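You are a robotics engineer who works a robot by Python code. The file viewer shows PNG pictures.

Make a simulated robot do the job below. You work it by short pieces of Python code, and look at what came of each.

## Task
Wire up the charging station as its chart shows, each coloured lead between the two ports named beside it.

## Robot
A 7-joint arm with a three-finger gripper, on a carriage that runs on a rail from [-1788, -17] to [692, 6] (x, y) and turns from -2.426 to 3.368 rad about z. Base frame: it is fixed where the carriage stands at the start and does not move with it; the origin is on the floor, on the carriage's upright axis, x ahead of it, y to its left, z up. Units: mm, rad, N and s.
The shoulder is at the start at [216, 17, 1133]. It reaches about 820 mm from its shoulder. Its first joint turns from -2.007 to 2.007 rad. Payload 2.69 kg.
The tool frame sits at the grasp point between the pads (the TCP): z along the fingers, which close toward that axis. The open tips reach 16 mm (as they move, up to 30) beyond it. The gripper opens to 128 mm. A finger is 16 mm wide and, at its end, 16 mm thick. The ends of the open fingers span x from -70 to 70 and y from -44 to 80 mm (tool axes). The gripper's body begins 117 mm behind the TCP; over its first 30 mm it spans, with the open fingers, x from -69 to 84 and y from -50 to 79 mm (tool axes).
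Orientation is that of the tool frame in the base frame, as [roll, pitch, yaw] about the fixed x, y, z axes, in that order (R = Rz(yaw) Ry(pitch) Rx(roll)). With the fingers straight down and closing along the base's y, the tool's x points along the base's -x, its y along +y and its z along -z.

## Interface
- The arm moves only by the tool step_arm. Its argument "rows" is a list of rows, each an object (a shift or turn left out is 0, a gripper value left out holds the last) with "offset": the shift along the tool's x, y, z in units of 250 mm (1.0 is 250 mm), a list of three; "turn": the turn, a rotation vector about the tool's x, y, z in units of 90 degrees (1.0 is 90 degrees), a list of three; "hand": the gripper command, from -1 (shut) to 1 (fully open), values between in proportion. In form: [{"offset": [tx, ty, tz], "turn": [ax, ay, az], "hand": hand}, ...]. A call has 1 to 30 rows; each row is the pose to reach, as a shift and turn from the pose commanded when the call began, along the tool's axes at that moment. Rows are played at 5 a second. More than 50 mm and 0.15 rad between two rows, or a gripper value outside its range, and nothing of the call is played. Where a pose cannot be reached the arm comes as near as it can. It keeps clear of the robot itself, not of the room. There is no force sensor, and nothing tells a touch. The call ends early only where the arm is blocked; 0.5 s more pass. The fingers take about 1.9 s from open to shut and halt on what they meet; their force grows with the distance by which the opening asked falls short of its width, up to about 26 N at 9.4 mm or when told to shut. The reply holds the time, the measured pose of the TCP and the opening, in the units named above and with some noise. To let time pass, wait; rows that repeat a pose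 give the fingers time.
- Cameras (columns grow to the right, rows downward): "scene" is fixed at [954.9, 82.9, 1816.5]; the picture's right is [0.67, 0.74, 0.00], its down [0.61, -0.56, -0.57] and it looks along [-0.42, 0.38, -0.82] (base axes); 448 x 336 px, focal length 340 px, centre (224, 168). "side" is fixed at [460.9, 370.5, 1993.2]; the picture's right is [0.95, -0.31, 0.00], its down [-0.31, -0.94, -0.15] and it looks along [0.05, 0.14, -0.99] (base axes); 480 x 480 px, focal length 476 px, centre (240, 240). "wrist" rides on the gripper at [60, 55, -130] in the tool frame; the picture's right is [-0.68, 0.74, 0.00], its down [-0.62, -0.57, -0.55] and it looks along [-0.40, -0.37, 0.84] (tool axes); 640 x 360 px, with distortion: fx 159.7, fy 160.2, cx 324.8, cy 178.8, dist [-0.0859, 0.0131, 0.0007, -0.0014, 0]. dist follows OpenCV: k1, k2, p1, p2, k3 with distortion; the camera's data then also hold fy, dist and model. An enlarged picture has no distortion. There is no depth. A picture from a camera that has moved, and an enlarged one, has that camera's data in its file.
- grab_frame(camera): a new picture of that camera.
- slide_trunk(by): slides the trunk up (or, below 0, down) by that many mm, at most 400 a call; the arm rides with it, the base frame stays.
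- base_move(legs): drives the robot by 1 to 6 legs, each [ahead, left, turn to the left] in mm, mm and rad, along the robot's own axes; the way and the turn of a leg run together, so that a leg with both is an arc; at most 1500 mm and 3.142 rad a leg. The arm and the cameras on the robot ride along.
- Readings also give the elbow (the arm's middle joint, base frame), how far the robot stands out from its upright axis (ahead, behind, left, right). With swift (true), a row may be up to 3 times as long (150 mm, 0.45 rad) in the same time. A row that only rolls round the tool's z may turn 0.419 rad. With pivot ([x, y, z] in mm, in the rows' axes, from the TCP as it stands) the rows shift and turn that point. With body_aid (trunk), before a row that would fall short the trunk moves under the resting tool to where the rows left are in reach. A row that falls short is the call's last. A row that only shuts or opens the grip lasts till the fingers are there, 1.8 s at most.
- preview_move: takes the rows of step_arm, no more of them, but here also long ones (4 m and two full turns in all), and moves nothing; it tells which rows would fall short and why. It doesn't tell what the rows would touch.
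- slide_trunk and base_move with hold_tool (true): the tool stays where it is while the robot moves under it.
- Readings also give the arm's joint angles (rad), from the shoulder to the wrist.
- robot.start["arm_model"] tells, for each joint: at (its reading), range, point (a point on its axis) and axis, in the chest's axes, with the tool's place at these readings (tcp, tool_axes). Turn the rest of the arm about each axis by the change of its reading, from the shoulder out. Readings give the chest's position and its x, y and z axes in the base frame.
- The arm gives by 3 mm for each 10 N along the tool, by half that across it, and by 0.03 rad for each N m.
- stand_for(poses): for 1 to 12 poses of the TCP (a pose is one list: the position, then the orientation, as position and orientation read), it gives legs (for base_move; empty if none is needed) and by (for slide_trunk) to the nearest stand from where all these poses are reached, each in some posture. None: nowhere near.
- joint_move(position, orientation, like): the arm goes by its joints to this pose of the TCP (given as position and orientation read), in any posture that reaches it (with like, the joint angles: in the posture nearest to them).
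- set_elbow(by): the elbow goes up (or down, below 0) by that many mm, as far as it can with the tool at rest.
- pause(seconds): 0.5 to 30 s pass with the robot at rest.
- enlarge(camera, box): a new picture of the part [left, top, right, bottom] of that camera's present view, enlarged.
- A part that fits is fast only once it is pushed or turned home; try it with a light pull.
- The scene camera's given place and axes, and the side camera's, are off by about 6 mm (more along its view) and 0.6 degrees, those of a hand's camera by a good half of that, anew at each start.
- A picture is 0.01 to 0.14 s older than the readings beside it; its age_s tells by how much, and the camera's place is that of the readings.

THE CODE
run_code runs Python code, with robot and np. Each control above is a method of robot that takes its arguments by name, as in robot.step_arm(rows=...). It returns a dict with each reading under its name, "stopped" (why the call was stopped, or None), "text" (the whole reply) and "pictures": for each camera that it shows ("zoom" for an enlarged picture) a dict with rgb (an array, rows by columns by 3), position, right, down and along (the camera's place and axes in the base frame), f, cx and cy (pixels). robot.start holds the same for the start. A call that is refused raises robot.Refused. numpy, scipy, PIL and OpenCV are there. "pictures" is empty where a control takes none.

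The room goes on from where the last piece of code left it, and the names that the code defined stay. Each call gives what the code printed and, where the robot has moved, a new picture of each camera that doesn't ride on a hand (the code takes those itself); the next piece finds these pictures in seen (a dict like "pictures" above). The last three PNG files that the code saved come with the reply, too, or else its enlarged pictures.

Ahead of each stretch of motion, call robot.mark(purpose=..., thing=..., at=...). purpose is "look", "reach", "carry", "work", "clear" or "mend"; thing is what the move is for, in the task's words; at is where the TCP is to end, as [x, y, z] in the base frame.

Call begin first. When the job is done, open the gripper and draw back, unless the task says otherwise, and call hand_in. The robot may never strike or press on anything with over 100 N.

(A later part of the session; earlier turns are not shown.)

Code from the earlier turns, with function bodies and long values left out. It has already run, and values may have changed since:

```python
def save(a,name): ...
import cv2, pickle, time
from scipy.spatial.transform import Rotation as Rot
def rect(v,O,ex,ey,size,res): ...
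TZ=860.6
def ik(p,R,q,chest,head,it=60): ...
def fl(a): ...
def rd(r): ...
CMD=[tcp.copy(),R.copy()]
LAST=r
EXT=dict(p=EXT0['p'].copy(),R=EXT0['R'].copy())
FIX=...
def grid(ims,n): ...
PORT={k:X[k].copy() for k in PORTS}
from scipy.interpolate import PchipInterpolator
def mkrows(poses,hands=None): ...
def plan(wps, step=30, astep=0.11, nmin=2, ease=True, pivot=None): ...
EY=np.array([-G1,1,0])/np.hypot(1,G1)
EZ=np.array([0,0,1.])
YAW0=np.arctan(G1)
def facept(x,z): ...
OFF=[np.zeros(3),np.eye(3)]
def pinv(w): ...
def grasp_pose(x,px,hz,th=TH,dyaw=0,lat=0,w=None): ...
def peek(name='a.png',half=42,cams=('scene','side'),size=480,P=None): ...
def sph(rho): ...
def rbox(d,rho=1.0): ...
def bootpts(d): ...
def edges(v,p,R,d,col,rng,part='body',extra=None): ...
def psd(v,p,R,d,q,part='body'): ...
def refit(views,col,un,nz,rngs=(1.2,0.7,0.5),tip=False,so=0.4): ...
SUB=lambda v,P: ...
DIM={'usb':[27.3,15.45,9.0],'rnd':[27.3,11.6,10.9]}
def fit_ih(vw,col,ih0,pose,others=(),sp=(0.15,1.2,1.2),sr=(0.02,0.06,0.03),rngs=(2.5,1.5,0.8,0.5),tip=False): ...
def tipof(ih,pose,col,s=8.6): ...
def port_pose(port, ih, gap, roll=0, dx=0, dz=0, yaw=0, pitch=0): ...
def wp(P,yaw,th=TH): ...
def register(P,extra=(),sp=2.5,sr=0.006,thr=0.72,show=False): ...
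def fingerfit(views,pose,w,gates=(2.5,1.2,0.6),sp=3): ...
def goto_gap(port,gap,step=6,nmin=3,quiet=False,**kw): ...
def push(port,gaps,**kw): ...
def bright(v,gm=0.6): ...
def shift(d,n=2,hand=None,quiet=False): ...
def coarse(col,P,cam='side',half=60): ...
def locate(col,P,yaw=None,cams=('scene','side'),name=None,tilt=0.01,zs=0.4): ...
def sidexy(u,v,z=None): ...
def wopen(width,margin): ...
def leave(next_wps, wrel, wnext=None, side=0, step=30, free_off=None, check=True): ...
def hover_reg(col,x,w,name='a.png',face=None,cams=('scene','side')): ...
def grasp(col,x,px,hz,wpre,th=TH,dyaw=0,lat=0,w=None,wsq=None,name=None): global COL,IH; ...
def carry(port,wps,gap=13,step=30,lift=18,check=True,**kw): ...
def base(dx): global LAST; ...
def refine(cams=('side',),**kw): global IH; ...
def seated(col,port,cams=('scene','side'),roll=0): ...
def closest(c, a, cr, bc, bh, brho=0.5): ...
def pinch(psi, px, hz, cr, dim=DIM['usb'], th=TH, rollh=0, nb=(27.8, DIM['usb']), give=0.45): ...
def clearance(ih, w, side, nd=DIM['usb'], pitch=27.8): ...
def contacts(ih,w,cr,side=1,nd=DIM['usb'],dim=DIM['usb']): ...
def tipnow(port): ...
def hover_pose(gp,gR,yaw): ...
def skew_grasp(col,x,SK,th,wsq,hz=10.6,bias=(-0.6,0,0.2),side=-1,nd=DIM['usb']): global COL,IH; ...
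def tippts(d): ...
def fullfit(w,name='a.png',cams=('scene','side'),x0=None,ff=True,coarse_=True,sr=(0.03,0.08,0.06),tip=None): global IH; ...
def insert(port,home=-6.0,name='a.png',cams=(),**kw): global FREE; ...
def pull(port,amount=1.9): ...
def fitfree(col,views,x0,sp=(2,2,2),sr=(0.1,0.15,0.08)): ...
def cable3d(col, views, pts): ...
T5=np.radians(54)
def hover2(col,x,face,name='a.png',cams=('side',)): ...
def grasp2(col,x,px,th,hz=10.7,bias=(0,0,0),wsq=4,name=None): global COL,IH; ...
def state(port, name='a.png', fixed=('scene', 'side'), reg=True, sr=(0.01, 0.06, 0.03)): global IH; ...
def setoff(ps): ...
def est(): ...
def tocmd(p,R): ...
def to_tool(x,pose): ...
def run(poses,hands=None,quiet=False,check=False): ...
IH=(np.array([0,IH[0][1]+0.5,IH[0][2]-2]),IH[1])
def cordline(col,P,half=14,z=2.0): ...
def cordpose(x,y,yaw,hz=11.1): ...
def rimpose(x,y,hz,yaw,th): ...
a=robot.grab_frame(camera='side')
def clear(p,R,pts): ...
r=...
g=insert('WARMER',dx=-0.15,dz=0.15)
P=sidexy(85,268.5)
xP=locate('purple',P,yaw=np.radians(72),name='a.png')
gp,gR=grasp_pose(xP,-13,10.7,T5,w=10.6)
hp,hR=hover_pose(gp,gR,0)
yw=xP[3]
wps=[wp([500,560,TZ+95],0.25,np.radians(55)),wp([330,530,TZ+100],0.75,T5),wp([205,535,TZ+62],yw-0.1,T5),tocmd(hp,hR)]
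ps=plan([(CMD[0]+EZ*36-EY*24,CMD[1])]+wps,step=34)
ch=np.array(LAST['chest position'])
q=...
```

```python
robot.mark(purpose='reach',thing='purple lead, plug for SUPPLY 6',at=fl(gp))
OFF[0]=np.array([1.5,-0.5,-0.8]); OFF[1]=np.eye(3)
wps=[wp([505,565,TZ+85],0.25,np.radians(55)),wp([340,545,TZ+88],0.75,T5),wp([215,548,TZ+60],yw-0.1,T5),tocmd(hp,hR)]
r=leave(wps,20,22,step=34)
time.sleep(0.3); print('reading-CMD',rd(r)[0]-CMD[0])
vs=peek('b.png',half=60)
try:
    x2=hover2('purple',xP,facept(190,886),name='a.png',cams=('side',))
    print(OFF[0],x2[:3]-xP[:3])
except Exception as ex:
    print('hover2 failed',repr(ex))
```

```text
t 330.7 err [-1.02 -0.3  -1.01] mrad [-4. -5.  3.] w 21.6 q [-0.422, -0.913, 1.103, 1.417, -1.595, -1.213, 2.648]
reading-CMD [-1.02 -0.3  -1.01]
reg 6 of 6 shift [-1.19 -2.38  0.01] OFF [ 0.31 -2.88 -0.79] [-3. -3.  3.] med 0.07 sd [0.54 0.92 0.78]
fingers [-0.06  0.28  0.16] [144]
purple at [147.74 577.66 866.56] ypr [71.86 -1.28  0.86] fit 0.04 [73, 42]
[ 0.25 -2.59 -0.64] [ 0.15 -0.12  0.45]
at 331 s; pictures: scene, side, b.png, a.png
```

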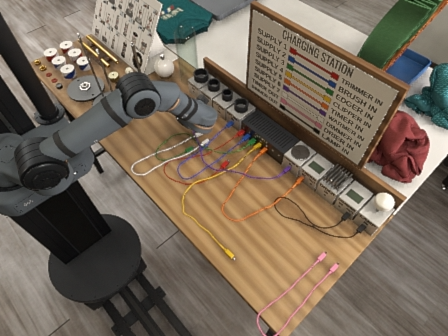

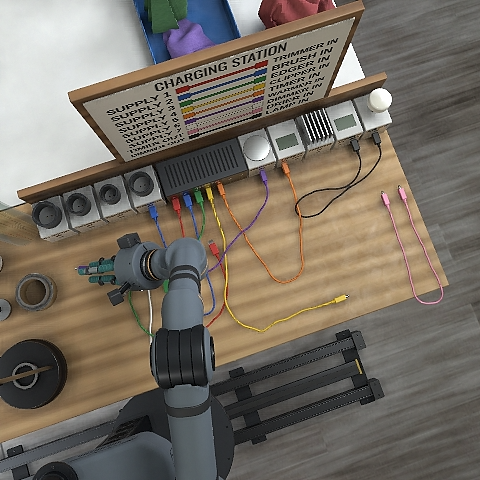

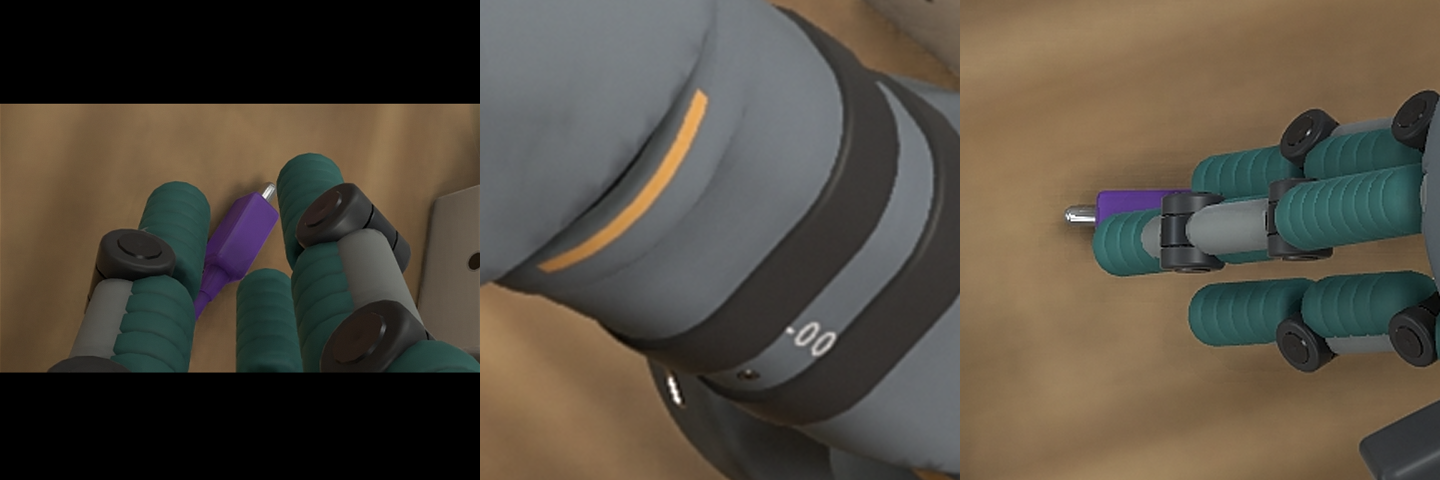

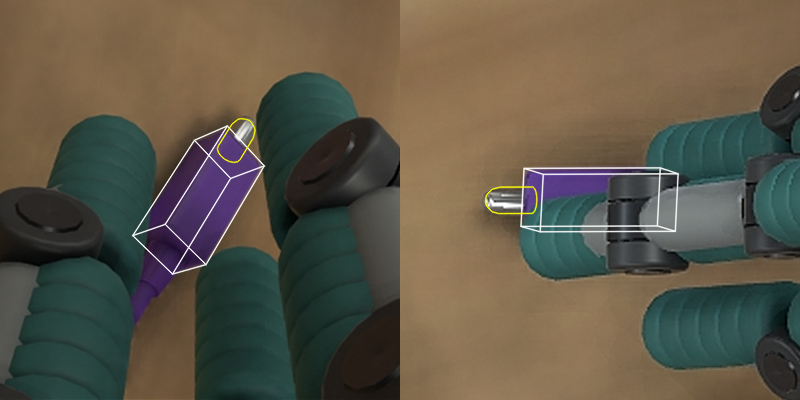

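```python
x2[3]=np.radians(72.5)
r=grasp2('purple',x2,-13,T5,bias=(0,-0.2,0.1),name='a.png')
print(rd(r)[0]-CMD[0]); print(clearance(IH,r['grip_width'],-1,nd=DIM['rnd']))
```

```text
t 332.4 err [-2.36 -1.45 -2.34] mrad [ 0. -1.  5.] w 14.9 q [-0.469, -0.88, 1.19, 1.349, -1.566, -1.199, 2.62]
inhand rel PIN [ 0.   13.78 -1.56] ypr [-1.62  7.08  0.26] fit 0.08 [38]
[-2.36 -1.45 -2.34]
(np.float64(0.86), np.float64(3.17))
at 333 s; pictures: scene, side, a.png
```

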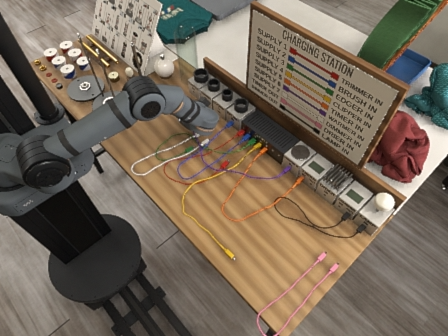

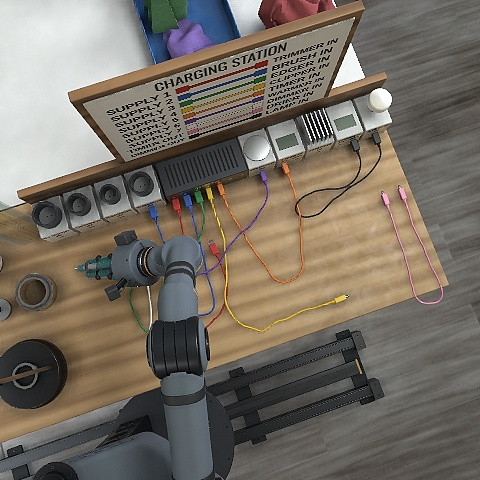

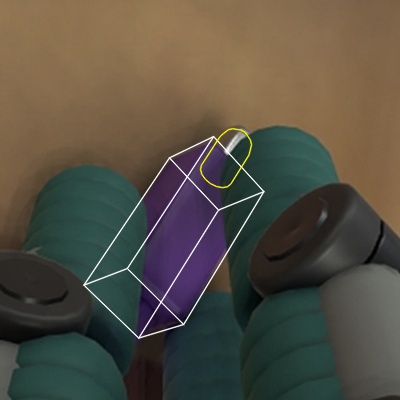

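```python
contacts(IH,14.5,0.6,side=-1,nd=DIM['rnd'],dim=DIM['rnd'])
tp,tR=port_pose('S6',IH,14)
robot.mark(purpose='carry',thing='purple lead, plug to SUPPLY 6',at=fl(tp))
OFF[0]=np.array([-2.5,0.3,-0.6]); OFF[1]=Rot.from_rotvec([-0.002,-0.002,0.004]).as_matrix()
r=carry('S6',[wp([215,555,TZ+100],1.1,np.radians(56)),wp([390,530,TZ+150],0.55,np.radians(59)),wp([535,560,TZ+115],0.08,np.radians(57)),wp([541,605,TZ+60],0.02,np.radians(55))],gap=14,step=32,yaw=np.radians(0.5))
if r: d=state('S6')
```

```text
cr 0.6 R centre [ 13.55 -12.32   4.39] dist -0.41 at [ 5.8  -6.4   0.23] n [-1.  0.  0.] to neighbour 27.39
  cr 0.6 L centre [-12.85 -13.06   4.36] dist -0.94 at [ -5.8  -12.77   4.29] n [1.   0.03 0.  ] to neighbour 0.98
t 338.2 err [-1.19  2.32 -0.7 ] mrad [-1. -5.  5.] w 14.5 q [-0.124, -0.853, 1.147, 1.384, -0.991, -0.648, 2.428]
reg 10 of 10 shift [ 0.53 -0.31 -0.02] OFF [-1.97 -0.01 -0.62] [-1. -4.  6.] med 0.07 sd [0.25 0.3  0.4 ]
inhand rel PIN [-0.   14.   -1.53] ypr [-1.23  6.43  0.28] fit 0.03 [36]
tip-port: side 0.31 up -0.25; body gap 14.08; ypr [ 1.01 -0.62 -0.04]
at 340 s; pictures: scene, side, a.png
```

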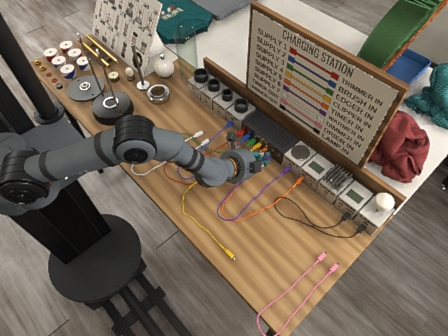

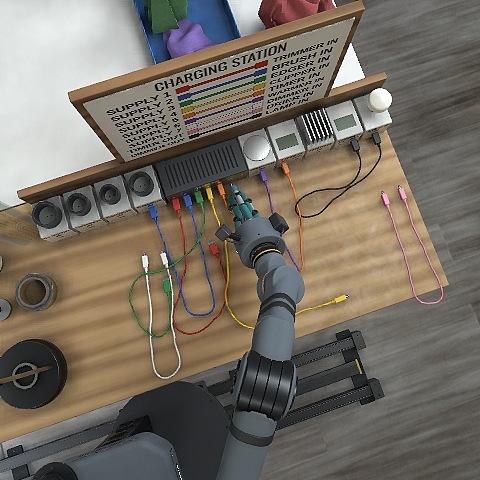

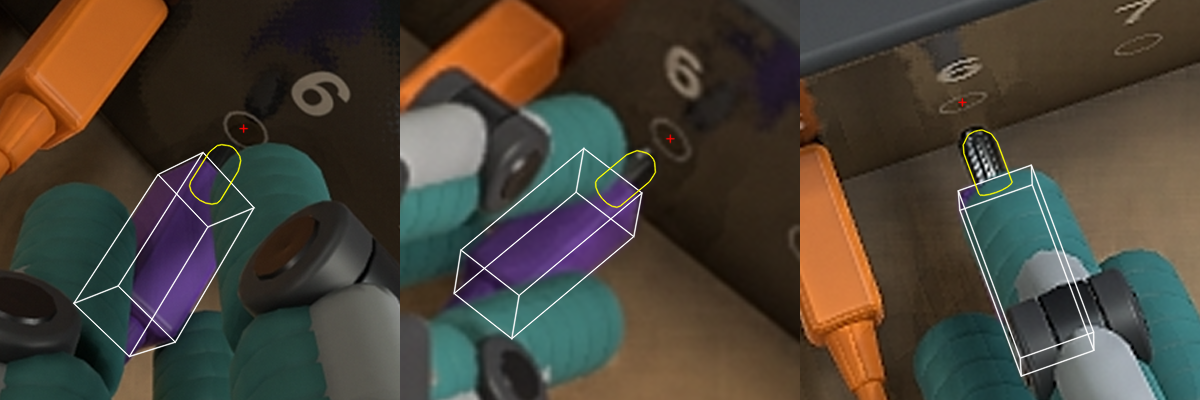

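```python
IH0=IH
xx=fullfit(LAST['grip_width'],ff=False,coarse_=False,name='a.png'); tipnow('S6'); print(clearance(IH,14.5,-1,nd=DIM['rnd']))
```

```text
inhand rel PIN [ 0.15 14.39 -1.94] ypr [-0.31  7.42  0.19] fit 0.08 [37, 0, 27, 4, 3, 9] world [540.48 640.63 885.58] [ 2.59  0.37 -0.02]
tip: side 0.09 up -0.32 gap 13.75
(np.float64(0.68), np.float64(3.69))
at 342 s; pictures: a.png
```

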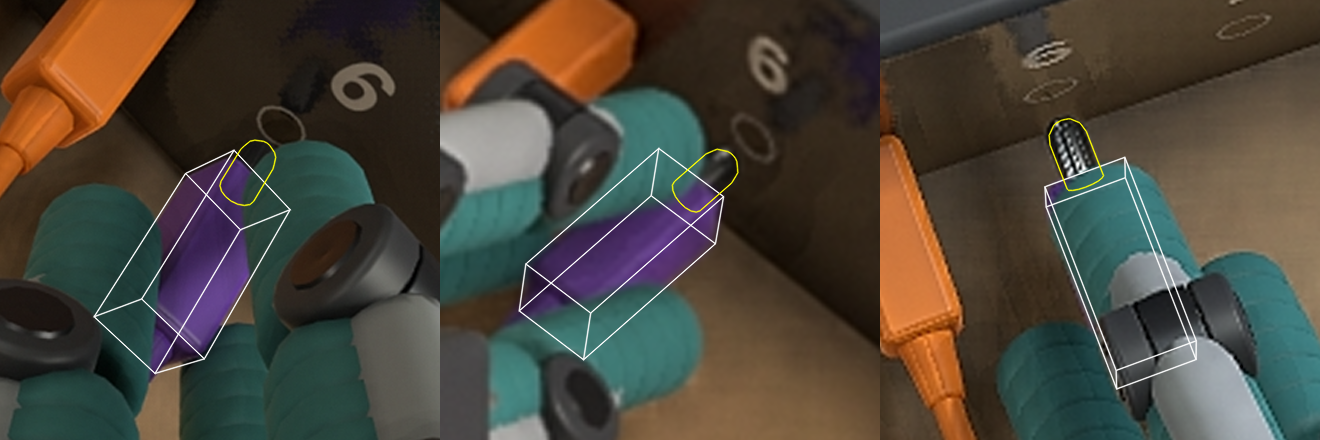

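```python
g=insert('S6',dx=-0.1,dz=-0.1,yaw=np.radians(1.2))
print('gap',g)
if g is not False and g<0.9:
    pull('S6'); state('S6',name='b.png',reg=False,sr=(0.02,0.1,0.05))
```

```text
t 343.5 err [-1.46 -2.35  0.16] mrad [-4. -3.  1.] w 14.5 q [-0.148, -0.843, 1.145, 1.375, -0.993, -0.614, 2.436]
reg 10 of 10 shift [-0.22 -3.98 -0.56] OFF [-2.19 -3.99 -1.18] [-2. -1.  2.] med 0.05 sd [0.23 0.28 0.37]
inhand rel PIN [ 0.01 14.02 -1.24] ypr [-2.11  7.14  0.86] fit 0.06 [41]
tip-port: side 0.31 up -0.05; body gap 7.27; ypr [-0.81 -0.31  0.61]
t 345.9 err [-1.05 -4.05 -1.64] mrad [-9. -2. -1.] w 14.5 q [-0.185, -0.808, 1.148, 1.356, -1.03, -0.6, 2.47]
reg 7 of 7 shift [0.38 0.62 0.23] OFF [-1.77 -6.06 -0.95] [-2. -1.  1.] med 0.04 sd [0.22 0.5  0.54]
inhand rel PIN [-0.   14.09 -1.45] ypr [-1.13  7.88  1.2 ] fit 0.06 [40]
tip-port: side 0.37 up 0.23; body gap 0.32; ypr [0.11 0.41 1.05]
gap 0.3200397287271102
t 348.8 err [-1.44  3.71 -1.94] mrad [ 1. -7. -5.] w 14.5 q [-0.162, -0.836, 1.148, 1.365, -0.986, -0.607, 2.433]
reg 7 of 7 shift [-0.19 -0.02 -0.13] OFF [-2.05  1.87 -1.09] [-2. -2.  0.] med 0.06 sd [0.22 0.5  0.54]
hand came back 0.02 mm under the pull
inhand rel PIN [ 0.   14.04 -1.42] ypr [-1.3   7.62  1.56] fit 0.06 [38]
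tip-port: side 0.31 up 0.05; body gap 0.37; ypr [-0.12  0.17  1.36]
at 350 s; pictures: scene, side, a.png, b.png
```

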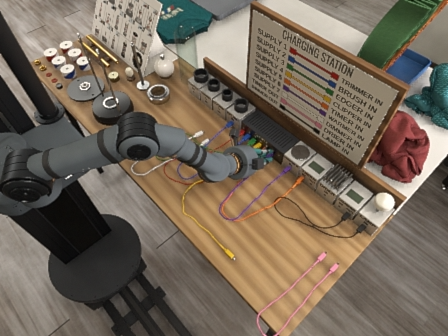

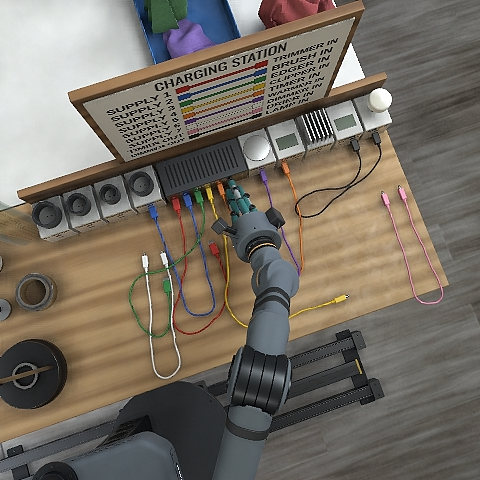

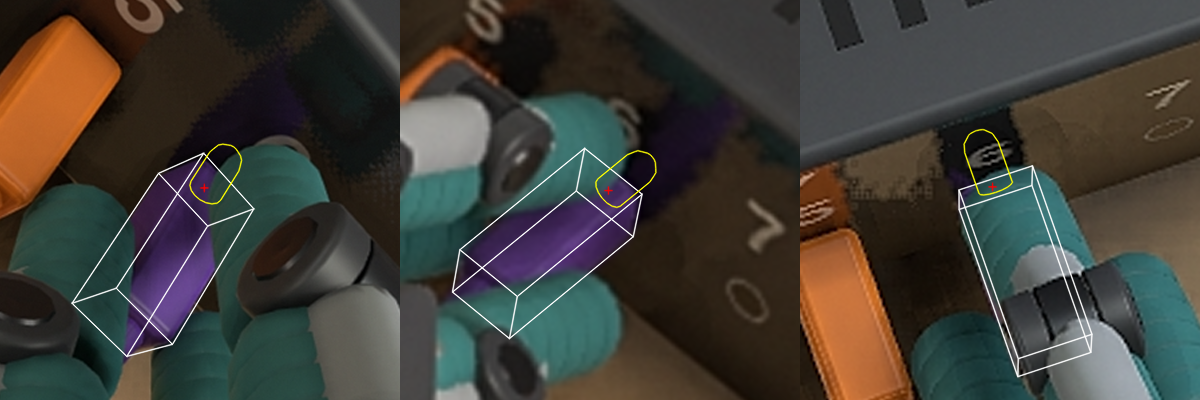

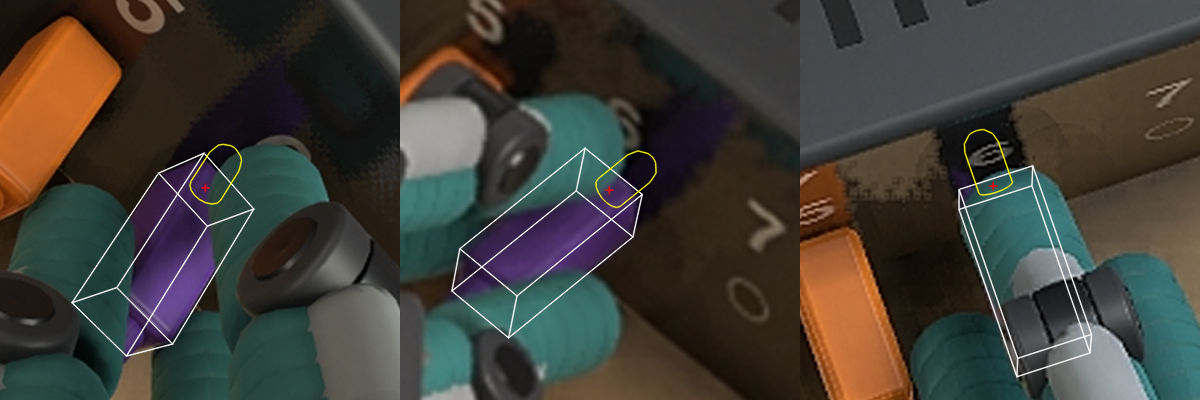

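```python
import time as _t
from scipy.spatial import cKDTree
from scipy.interpolate import splprep, splev
import copy
LS=543/45; NN=52
def px2w(pts,z=3): return np.array([sidexy(u/2,v/2,TZ+z)[:2] for u,v in pts])
def plugnodes(c,yaw,z,pitch=0):
    h=np.array([-np.sin(yaw)*np.cos(pitch),np.cos(yaw)*np.cos(pitch),np.sin(pitch)]); c=np.array([c[0],c[1],z])
    return np.array([c+h*(13.0-LS*k) for k in range(4)])   # front ... boot end
def portnodes(k): return plugnodes(PORT[k]-EY*13.8,YAW0,PORT[k][2]-TZ)
def mkcord(A,mid,B,layer):
    pts=np.vstack([A[3,:2],A[3,:2]+(A[3,:2]-A[2,:2])*0.8,mid,B[3,:2]+(B[3,:2]-B[2,:2])*0.8,B[3,:2]])
    tck,u=splprep(pts.T,s=0); c=np.array(splev(np.linspace(0,1,2000),tck)).T; s=np.r_[0,np.cumsum(np.linalg.norm(np.diff(c,axis=0),axis=1))]
    t=np.linspace(0,s[-1],46); xy=np.c_[np.interp(t,s,c[:,0]),np.interp(t,s,c[:,1])]
    z=2+layer*4.5+np.zeros(46)
    for E,d in((A,t),(B,t[::-1])):
        ln=110 if E[3,2]>15 else 25; wgt=np.clip(1-d/ln,0,1); wgt=wgt**2*(3-2*wgt); z=z*(1-wgt)+E[3,2]*wgt
    print('length',round(s[-1]),end='; ')
    return np.vstack([A[:3],np.c_[xy,z],B[2::-1]])
class Sim:
    def __init__(s,cords,fixed,EI=9e4,mu=0.7,mc=0.4,mp=250,gj=0.8):
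        s.names=list(cords); s.x=np.vstack([cords[k] for k in s.names]); s.v=np.zeros_like(s.x); n=len(s.names); s.n=n
        s.fixed=set(fixed); s.EI=EI; s.mu=mu; s.mc=mc; s.gj=gj; s.th=np.zeros(n)
        w=np.full(NN,LS); w[:3]=w[-3:]=mp/3; s.w=np.tile(w,n); s.m=s.w/9810
        r=np.full(NN,2.0); r[:3]=r[-3:]=5.4; r[3]=r[-4]=2.4; s.r=np.tile(r,n); s.anc=s.x[:,:2].copy(); s.dt=1e-3; s.ks=6000
    def idx(s,name,end):
        o=s.names.index(name)*NN; return o+np.arange(4) if end==0 else o+NN-1-np.arange(4)
    def go(s,T,held=None,traj=None,damp=6,snaps=0):
        n=s.n; dt=s.dt; D=np.diff(np.eye(NN),axis=0); B=np.diff(np.eye(NN),2,axis=0); kb=np.full(NN-2,s.EI/LS**3); kb[:2]=kb[-2:]=8000; kb[2]*=2; kb[-3]*=2
        K=s.ks*D.T@D+B.T@(kb[:,None]*B); pin=np.zeros(len(s.x)); tgt=s.x.copy()
        for f in list(s.fixed)+([held] if held else []): pin[s.idx(*f)]=2e5
        Ai=np.array([np.linalg.inv(K+np.diag(s.m[:NN]/dt**2+pin[i*NN:(i+1)*NN])) for i in range(n)])
        seg=np.array([i for i in range(len(s.x)) if i%NN!=NN-1]); sr=(s.r[:-1]+s.r[1:])/2; sr=np.where((s.r[:-1]>5)&(s.r[1:]>5),5.4,np.minimum(sr,3)); m=s.m[:,None]; out=[]
        N=int(T/dt); hi=s.idx(*held) if held else None
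        for it in range(N):
            x=s.x; v=s.v
            if it%12==0:
                mid=(x[seg]+x[seg+1])/2; pr=cKDTree(mid).query_pairs(19,output_type='ndarray'); a,b=seg[pr[:,0]],seg[pr[:,1]]; k=(np.abs(a-b)>3)|(a//NN!=b//NN); a,b=a[k],b[k]; rr=sr[a]+sr[b]
                if held: tg0=traj(it/N); tg1=traj(min(1,(it+12)/N))
            F=np.zeros_like(x); F[:,2]=-s.w
            pen=s.r-x[:,2]; kn=0.5*s.m/dt**2; Nf=np.where(pen>0,np.maximum(kn*pen-0.3*s.m/dt*v[:,2],0),0); F[:,2]+=Nf
            ft=(s.anc-x[:,:2])*(kn*0.6)[:,None]; fn=np.linalg.norm(ft,axis=1)+1e-9; sc=np.minimum(1,s.mu*Nf/fn); ft*=sc[:,None]; s.anc=x[:,:2]+ft/(kn*0.6)[:,None]; F[:,:2]+=ft
            F[:,1]-=kn*np.maximum(x[:,1]-663,0)*(pin==0)
            if len(a):
                d1=x[a+1]-x[a]; d2=x[b+1]-x[b]; r0=x[a]-x[b]; A_=(d1*d1).sum(1); E_=(d2*d2).sum(1); B_=(d1*d2).sum(1); C_=(d1*r0).sum(1); F_=(d2*r0).sum(1)
                u=np.clip((B_*F_-C_*E_)/(A_*E_-B_*B_+1e-3),0,1); w_=np.clip((B_*u+F_)/E_,0,1); u=np.clip((B_*w_-C_)/A_,0,1)
                dv=r0+d1*u[:,None]-d2*w_[:,None]; ds=np.linalg.norm(dv,axis=1)+1e-9; k=np.nonzero(ds<rr)[0]
                if len(k):
                    aa,bb,uu,ww=a[k],b[k],u[k,None],w_[k,None]; nn=dv[k]/ds[k,None]; vr=v[aa]*(1-uu)+v[aa+1]*uu-v[bb]*(1-ww)-v[bb+1]*ww; vn=(vr*nn).sum(1)
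                    fN=np.maximum(220*(rr[k]-ds[k])-0.1*vn,0); vt=vr-nn*vn[:,None]; vtn=np.linalg.norm(vt,axis=1)+1e-9
                    f=nn*fN[:,None]-vt*np.minimum(s.mc*fN/vtn,0.35)[:,None]
                    np.add.at(F,np.r_[aa,aa+1,bb,bb+1],np.vstack([f*(1-uu),f*uu,-f*(1-ww),-f*ww]))
            X=x.reshape(n,NN,3); e=X[:,1:]-X[:,:-1]; e0,e1=e[:,:-1],e[:,1:]
            kbv=2*(e0[...,[1,2,0]]*e1[...,[2,0,1]]-e0[...,[2,0,1]]*e1[...,[1,2,0]])/(LS*LS+(e0*e1).sum(2))[...,None]
            G=np.zeros((n,NN,3)); G[:,2:]+=kbv/(2*LS); G[:,:-2]-=kbv/(2*LS); F-=(G*(s.gj*s.EI/543*s.th)[:,None,None]).reshape(-1,3)
            if held: tgt[hi]=tg0+(tg1-tg0)*((it%12+1)/12)
            y=x+v*dt*(1-damp*dt)+F/m*dt*dt; rhs=(m/dt**2*y+pin[:,None]*tgt).reshape(n,NN,3); Y=(x+v*dt).reshape(n,NN,3)
            for _ in range(2):
                e=Y[:,1:]-Y[:,:-1]; e*=(s.ks*LS/np.sqrt((e*e).sum(2)))[...,None]; R_=rhs.copy(); R_[:,1:]+=e; R_[:,:-1]-=e; Y=Ai@R_
            s.th+=(G*(Y-X)).sum((1,2)); xn=Y.reshape(-1,3); s.v=(xn-x)/dt; s.x=xn
            if snaps and (it+1)%(N//snaps)==0: out.append(s.x.copy())
        return out
    def plug(s,name,end):
        P=s.x[s.idx(name,end)]; h=P[0]-P[2]; return P[1].round(),round(float(np.degrees(np.arctan2(-h[0],h[1]))))
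    def move(s,name,end,wps,port=None,speed=150,snaps=0):
        P=s.x[s.idx(name,end)]; h=P[0]-P[2]; y0=np.arctan2(-h[0],h[1]); c=P[1]-h/np.linalg.norm(h)*0.93
        W=[np.r_[c,y0],np.r_[c+[0,0,18],y0]]+[np.array(w,float) for w in wps]
        if port: q=PORT[port]-EY*13.8-EZ*TZ; W+=[np.r_[q-EY*26+EZ*12,YAW0],np.r_[q-EY*15,YAW0],np.r_[q,YAW0]]
        W=np.array(W); L=np.r_[0,np.cumsum(np.linalg.norm(np.diff(W*[1,1,1,60],axis=0),axis=1)+10)]; f=PchipInterpolator(L/L[-1],W)
        def traj(u): w=f(u); return plugnodes(w,w[3],w[2])
        o=s.go(L[-1]/speed,(name,end),traj,snaps=snaps)
        if port: s.fixed.add((name,end))
        s.go(0.6); return o
CC=dict(green=(30,150,50),white=(255,255,255),red=(210,30,30),blue=(40,80,220),yellow=(240,210,20),purple=(120,40,190),orange=(250,130,20),pink=(250,150,190),black=(20,20,20))
def show(s,x=None,x0=60,x1=760,sc=0.85,txt=''):
    x=s.x if x is None else x; im=np.full((int(420*sc),int((x1-x0)*sc),3),(170,135,90),np.uint8); T=lambda p:(int((p[0]-x0)*sc*16),int((680-p[1])*sc*16))
    sg=[i for i in range(len(x)) if i%NN!=NN-1]
    for i in sorted(sg,key=lambda i:x[i,2]+x[i+1,2]):
        cv2.line(im,T(x[i]),T(x[i+1]),CC[s.names[i//NN]],int(round((11 if min(s.r[i],s.r[i+1])>5 else 4)*sc)),cv2.LINE_AA,4)
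    cv2.putText(im,txt,(5,im.shape[0]-8),0,0.5,(0,0,0),1,cv2.LINE_AA); im[:,-2:]=0; im[-2:]=0; return im
# check the model on the purple lead just moved
pm=px2w([(150,590),(157,650),(160,710),(168,755),(192,769),(218,758),(225,730),(212,690),(200,640),(190,590)])
cp=mkcord(plugnodes((115,581.5),-0.11,5.4),pm,plugnodes((158.5,576.6),-0.11,5.4),0)
ims=[]
for mp,mu,EI in [(250,0.7,9e4),(120,0.7,9e4),(120,0.7,2e5),(60,0.5,2e5)]:
    t0=_t.time(); s=Sim({'purple':cp.copy()},[],mp=mp,mu=mu,EI=EI); s.go(0.5); a0=s.x.copy()
    P=s.x[s.idx('purple',1)]
    W=np.array([[158.5,576.6,5.4,-.11],[158.5,576.6,23,-.11],[190,573,97,-.08],[275,571,164,-.03],[426,572,164,-.03]]); L=np.r_[0,np.cumsum(np.linalg.norm(np.diff(W,axis=0),axis=1)+10)]; f_=PchipInterpolator(L/L[-1],W)
    s.go(3,('purple',1),lambda u:plugnodes(f_(u),f_(u)[3],f_(u)[2])); s.fixed.add(('purple',1)); s.go(.5); s.fixed=set(); p1=s.plug('purple',0); im1=show(s)
    s.move('purple',1,[[530,588,132,0],[603,618,67,0]],'WARMER'); p2=s.plug('purple',0); im2=show(s)
    s.move('purple',0,[[203,561,97,1.1],[383,541,147,.55],[534,573,112,.08],[541,618,57,.02]],'S6')
    print(mp,mu,EI,p1,p2,round(_t.time()-t0)); ims+=[im1,im2,show(s)]
print('seen', sidexy(71,270), 'yaw ~42; then (147.6,577.8) yaw 73')
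save(grid(ims,3),'a.png')
```

```text
length 534; 250 0.7 90000.0 (array([116., 583.,   5.]), -10) (array([106., 578.,   5.]), 51) 4
120 0.7 90000.0 (array([118., 583.,   5.]), -21) (array([105., 577.,   5.]), 58) 5
120 0.7 200000.0 (array([119., 582.,   6.]), -28) (array([108., 574.,   6.]), 61) 4
60 0.5 200000.0 (array([119., 582.,   6.]), -26) (array([113., 566.,   6.]), 60) 4
seen [116.08 584.68 867.6 ] yaw ~42; then (147.6,577.8) yaw 73
at 350 s; pictures: a.png
```

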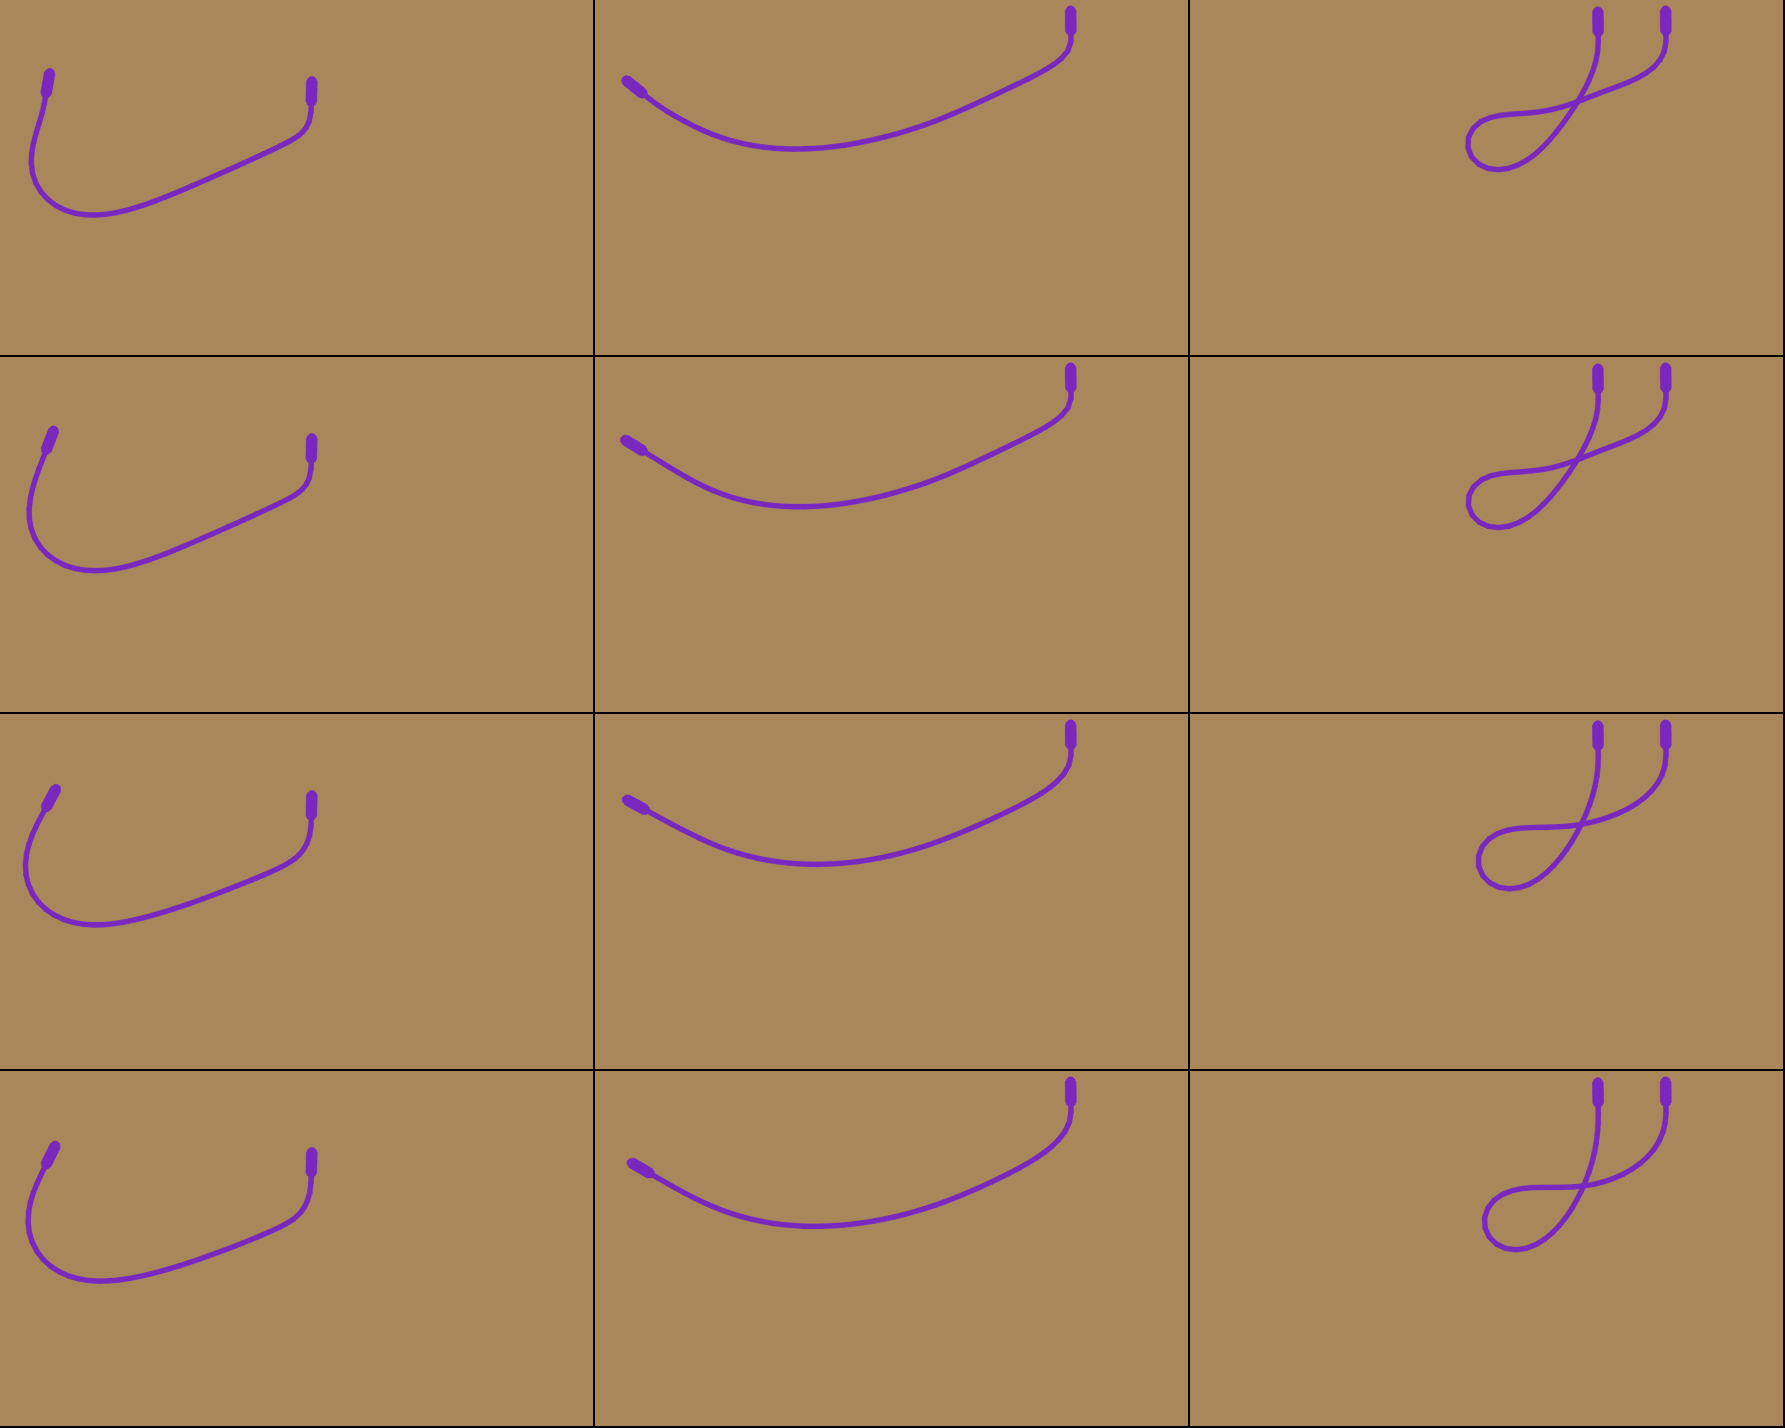

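```python
v0=dict(FIX['side'],rgb=robot.start['pictures']['side']['rgb'])
A=rect(v0,[60,680,TZ+3],[1,0,0],[0,-1,0],(900,500),0.6)
print(A.shape)
v1=dict(FIX['side'],rgb=a['pictures']['side']['rgb'])
B=rect(v1,[60,680,TZ+3],[1,0,0],[0,-1,0],(900,500),0.6)
def gridlines(A):
    A=np.ascontiguousarray(A.astype(np.uint8))
    for x in range(100,960,100): cv2.line(A,(int((x-60)/.6),0),(int((x-60)/.6),A.shape[0]),(0,255,255),1); cv2.putText(A,str(x),(int((x-60)/.6)+2,A.shape[0]-5),0,0.5,(0,255,255),1)
    for y in range(200,700,100): cv2.line(A,(0,int((680-y)/.6)),(A.shape[1],int((680-y)/.6)),(0,255,255),1); cv2.putText(A,str(y),(2,int((680-y)/.6)-3),0,0.5,(0,255,255),1)
    return A
save(gridlines(A),'a.png'); save(gridlines(B),'b.png')
```

```text
(833, 1500, 3)
at 350 s; pictures: a.png, b.png
```

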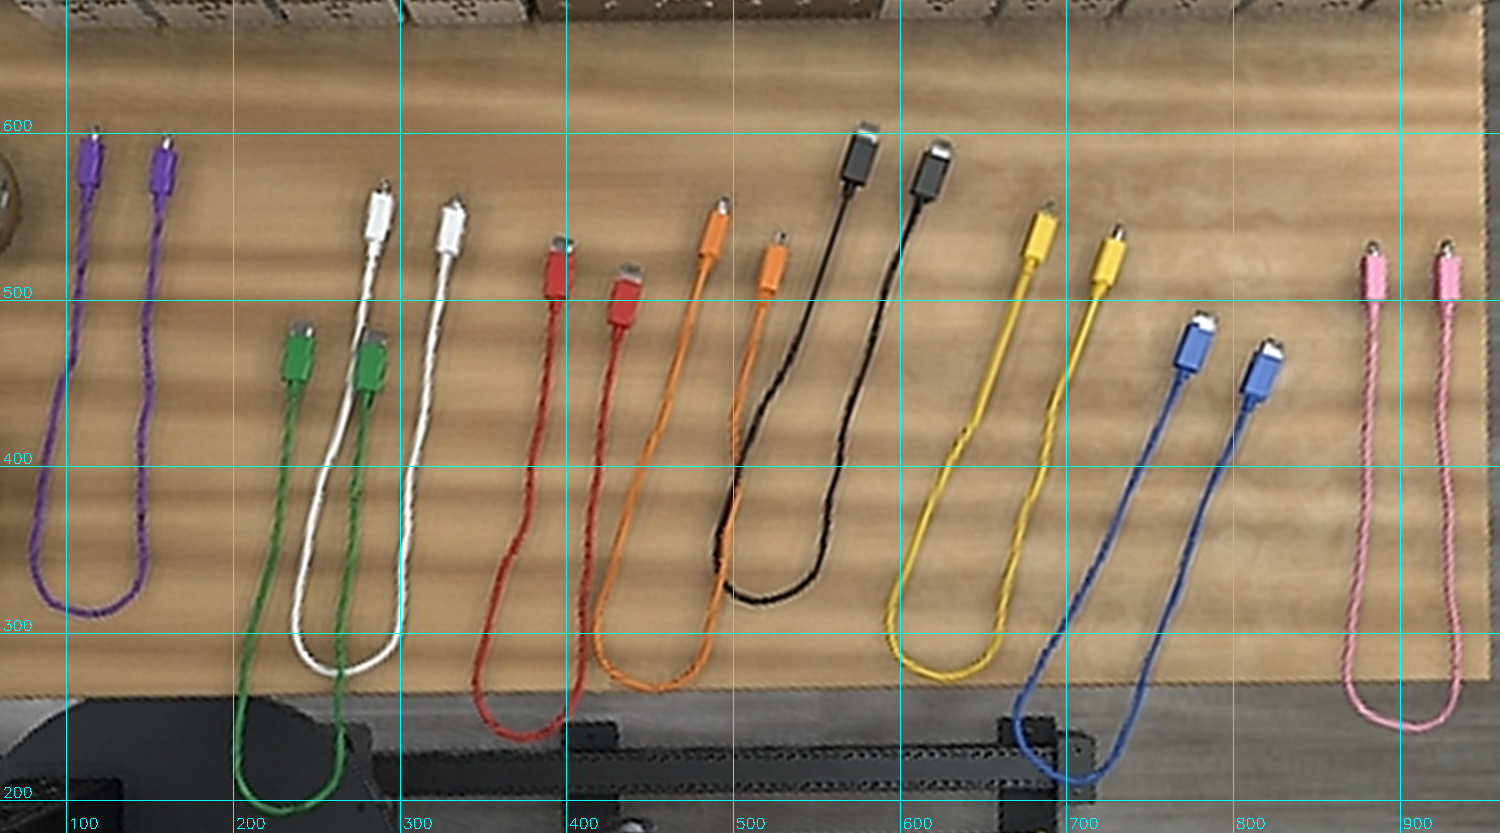

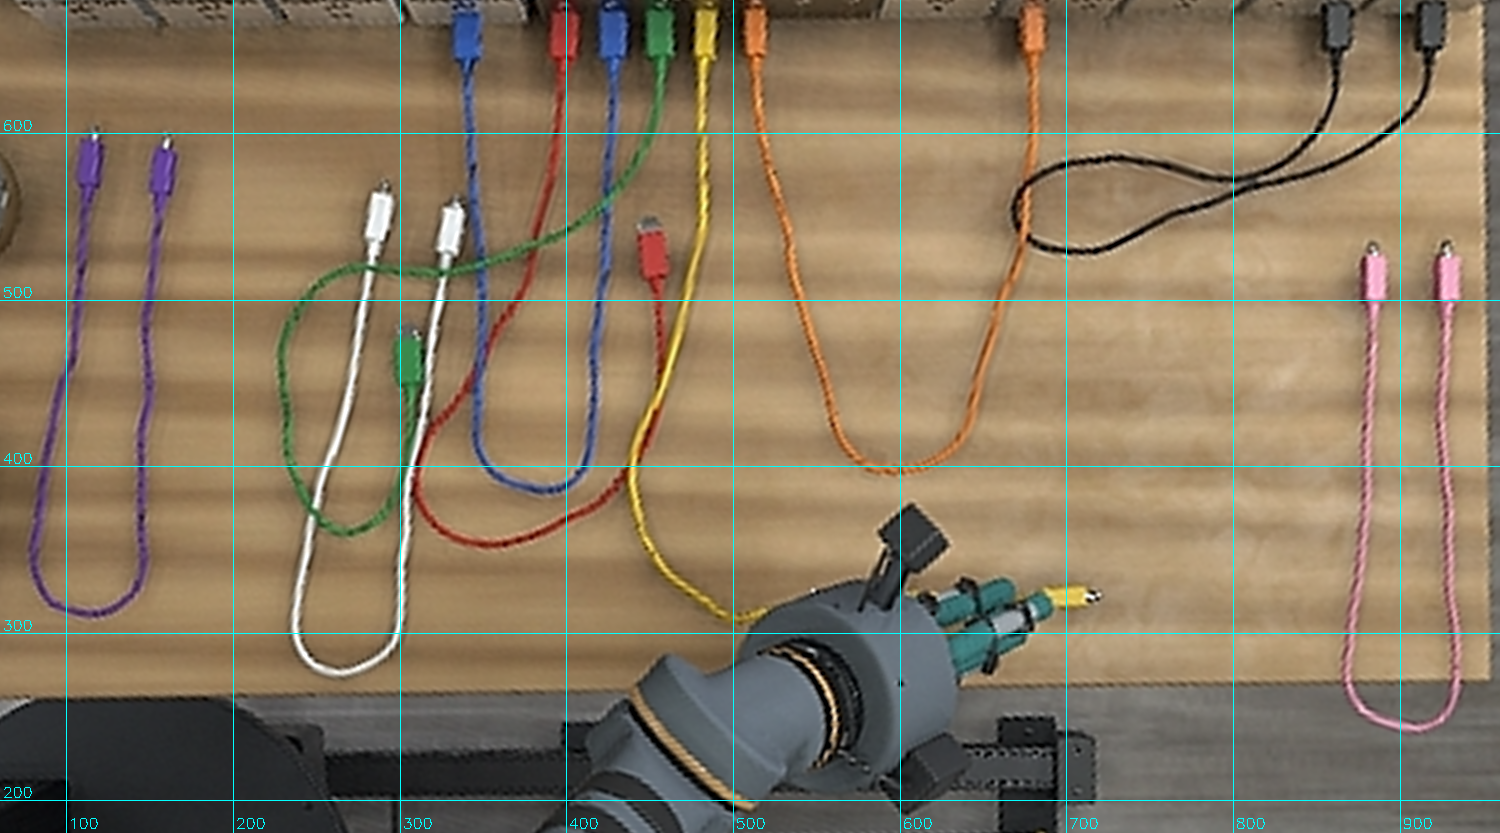

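```python
def cr(a,b): return a[...,[1,2,0]]*b[...,[2,0,1]]-a[...,[2,0,1]]*b[...,[1,2,0]]
e_=np.diff(cp[:,:2],axis=0); an=np.unwrap(np.arctan2(e_[:,1],e_[:,0])); K0=np.diff(an); K0=(K0+K0[::-1])/2; K0[:14]=0; K0[-14:]=0; K0*=np.pi*1.02/K0.sum(); print(K0[12:26].round(2))
class Sim2(Sim):
    def __init__(s,cords,fixed,rho=1.0,**kw):
        Sim.__init__(s,cords,fixed,**kw); s.rho=rho; s.d=np.zeros((s.n,NN-1,3)); s.d[...,2]=1; s.om=np.zeros((s.n,NN-1))
    def go(s,T,held=None,traj=None,damp=5,snaps=0):
        n=s.n; dt=s.dt; D=np.diff(np.eye(NN),axis=0); B=np.diff(np.eye(NN),2,axis=0); kb=np.full(NN-2,s.EI/LS**3); kb[:2]=kb[-2:]=8000; kb[2]*=2; kb[-3]*=2
        K=s.ks*D.T@D+B.T@(kb[:,None]*B); pin=np.zeros(len(s.x)); tgt=s.x.copy()
        for f in list(s.fixed)+([held] if held else []): pin[s.idx(*f)]=2e5
        Ai=np.array([np.linalg.inv(K+np.diag(s.m[:NN]/dt**2+pin[i*NN:(i+1)*NN])) for i in range(n)])
        seg=np.array([i for i in range(len(s.x)) if i%NN!=NN-1]); sr=(s.r[:-1]+s.r[1:])/2; sr=np.where((s.r[:-1]>5)&(s.r[1:]>5),5.4,np.minimum(sr,3)); m=s.m[:,None]; out=[]
        N=int(T/dt); hi=s.idx(*held) if held else None; kn=0.5*s.m/dt**2; k0=(s.rho*K0)[None,:,None]; PLG=[0,1,2,-3,-2,-1]
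        for it in range(N):
            x=s.x; v=s.v
            if it%12==0:
                mid=(x[seg]+x[seg+1])/2; pr=cKDTree(mid).query_pairs(19,output_type='ndarray'); a,b=seg[pr[:,0]],seg[pr[:,1]]; k=(np.abs(a-b)>3)|(a//NN!=b//NN); a,b=a[k],b[k]; rr=sr[a]+sr[b]
                if held: tg0=traj(it/N); tg1=traj(min(1,(it+12)/N))
            F=np.zeros_like(x); F[:,2]=-s.w
            pen=s.r-x[:,2]; Nf=np.where(pen>0,np.maximum(kn*pen-0.3*s.m/dt*v[:,2],0),0); F[:,2]+=Nf
            ft=(s.anc-x[:,:2])*(kn*0.6)[:,None]; fn=np.sqrt((ft*ft).sum(1))+1e-9; ft*=np.minimum(1,s.mu*Nf/fn)[:,None]; s.anc=x[:,:2]+ft/(kn*0.6)[:,None]; F[:,:2]+=ft
            F[:,1]-=kn*np.maximum(x[:,1]-663,0)*(pin==0)
            if len(a):
                d1=x[a+1]-x[a]; d2=x[b+1]-x[b]; r0=x[a]-x[b]; A_=(d1*d1).sum(1); E_=(d2*d2).sum(1); B_=(d1*d2).sum(1); C_=(d1*r0).sum(1); F_=(d2*r0).sum(1)
                u=np.clip((B_*F_-C_*E_)/(A_*E_-B_*B_+1e-3),0,1); w_=np.clip((B_*u+F_)/E_,0,1); u=np.clip((B_*w_-C_)/A_,0,1)
                dv=r0+d1*u[:,None]-d2*w_[:,None]; ds=np.sqrt((dv*dv).sum(1))+1e-9; k=np.nonzero(ds<rr)[0]
                if len(k):
                    aa,bb,uu,ww=a[k],b[k],u[k,None],w_[k,None]; nn=dv[k]/ds[k,None]; vr=v[aa]*(1-uu)+v[aa+1]*uu-v[bb]*(1-ww)-v[bb+1]*ww; vn=(vr*nn).sum(1)
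                    fN=np.maximum(250*(rr[k]-ds[k])-0.1*vn,0); vt=vr-nn*vn[:,None]; vtn=np.linalg.norm(vt,axis=1)+1e-9
                    f=nn*fN[:,None]-vt*np.minimum(s.mc*fN/vtn,0.35)[:,None]
                    np.add.at(F,np.r_[aa,aa+1,bb,bb+1],np.vstack([f*(1-uu),f*uu,-f*(1-ww),-f*ww]))
            X=x.reshape(n,NN,3); t=X[:,1:]-X[:,:-1]; t/=np.sqrt((t*t).sum(2))[...,None]
            d=s.d; d[:,PLG]=[0,0,1]; d-=t*(d*t).sum(2)[...,None]; d/=np.sqrt((d*d).sum(2))[...,None]
            t0,t1,d0,d1=t[:,:-1],t[:,1:],d[:,:-1],d[:,1:]; ts=t0+t1; dp=d0-ts*((d0*t1).sum(2)/(1+(t0*t1).sum(2)))[...,None]
            tw=np.arctan2((cr(dp,d1)*t1).sum(2),(dp*d1).sum(2)); M=(s.gj*tw[...,None]*ts-k0*(d0+d1))*(0.5*s.EI/LS)
            tau=np.zeros_like(t); tau[:,:-1]+=M; tau[:,1:]-=M; fc=cr(tau,t)/LS; G=F.reshape(n,NN,3); G[:,1:]+=fc; G[:,:-1]-=fc
            s.om=0.93*s.om+0.15*(tau*t).sum(2)/(s.gj*s.EI/LS); s.om[:,PLG]=0; s.d=d+cr(t,d)*s.om[...,None]
            if held: tgt[hi]=tg0+(tg1-tg0)*((it%12+1)/12)
            y=x+v*dt*(1-damp*dt)+F/m*dt*dt; rhs=(m/dt**2*y+pin[:,None]*tgt).reshape(n,NN,3); Y=(x+v*dt).reshape(n,NN,3)
            for _ in range(2):
                e=Y[:,1:]-Y[:,:-1]; e*=(s.ks*LS/np.sqrt((e*e).sum(2)))[...,None]; R_=rhs.copy(); R_[:,1:]+=e; R_[:,:-1]-=e; Y=Ai@R_
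            xn=Y.reshape(-1,3); s.v=(xn-x)/dt; s.x=xn
            if snaps and (it+1)%(N//snaps)==0: out.append(s.x.copy())
        return out
def hairpin(L,R,yaw):
    c=cp.copy(); c0=(cp[1,:2]+cp[-2,:2])/2; Rm=Rot.from_euler('z',yaw+0.11).as_matrix()[:2,:2]; c[:,:2]=(c[:,:2]-c0)@Rm.T+(np.array(L)+R)/2; return c
def ptest(**kw):
    s=Sim2({'purple':cp.copy()},[],**kw); s.go(0.4)
    W=np.array([[158.5,576.6,5.4,-.11],[158.5,576.6,23,-.11],[190,573,97,-.08],[275,571,164,-.03],[426,572,164,-.03]]); L=np.r_[0,np.cumsum(np.linalg.norm(np.diff(W,axis=0),axis=1)+10)]; f_=PchipInterpolator(L/L[-1],W)
    s.go(3,('purple',1),lambda u:plugnodes(f_(u),f_(u)[3],f_(u)[2])); s.fixed.add(('purple',1)); s.go(.5); s.fixed=set(); p1=s.plug('purple',0); im1=show(s,sc=0.6,txt=str(kw))
    s.move('purple',1,[[530,588,132,0],[603,618,67,0]],'WARMER'); p2=s.plug('purple',0); im2=show(s,sc=0.6)
    s.move('purple',0,[[203,561,97,1.1],[383,541,147,.55],[534,573,112,.08],[541,618,57,.02]],'S6'); im3=show(s,sc=0.6)
    s=Sim2({'green':hairpin((239,465),(282,459),-0.13)},[],**kw); s.go(.3); s.move('green',0,[[290,520,100,-.1],[420,600,90,0]],'S3')
    print(kw,p1,p2,s.plug('green',1)); return [im1,im2,im3,show(s,sc=0.6)]
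ims=[]
for kw in [dict(EI=2e5,mu=.6,mp=120,rho=1),dict(EI=5e5,mu=.6,mp=120,rho=1),dict(EI=5e5,mu=.6,mp=300,rho=1),dict(EI=2e5,mu=.3,mp=200,rho=1),dict(EI=5e5,mu=.6,mp=300,rho=0.6)]:
    ims+=ptest(**kw)
save(grid(ims,4),'a.png')
```

```text
[ 0.    0.   -0.03 -0.04 -0.03  0.02  0.08  0.15  0.21  0.27  0.32  0.34  0.32  0.32]
{'EI': 200000.0, 'mu': 0.6, 'mp': 120, 'rho': 1} (array([117., 583.,   6.]), -17) (array([113., 570.,   6.]), 67) (array([273., 457.,   6.]), 45)
{'EI': 500000.0, 'mu': 0.6, 'mp': 120, 'rho': 1} (array([107., 581.,   6.]), 32) (array([127., 563.,   6.]), 74) (array([269., 451.,   6.]), 79)
{'EI': 500000.0, 'mu': 0.6, 'mp': 300, 'rho': 1} (array([107., 581.,   5.]), 31) (array([110., 572.,   5.]), 76) (array([269., 449.,   6.]), 86)
{'EI': 200000.0, 'mu': 0.3, 'mp': 200, 'rho': 1} (array([112., 583.,   5.]), 9) (array([116., 569.,   5.]), 73) (array([270., 452.,   6.]), 72)
{'EI': 500000.0, 'mu': 0.6, 'mp': 300, 'rho': 0.6} (array([112., 583.,   5.]), 9) (array([107., 573.,   5.]), 72) (array([270., 454.,   6.]), 61)
at 350 s; pictures: a.png
```

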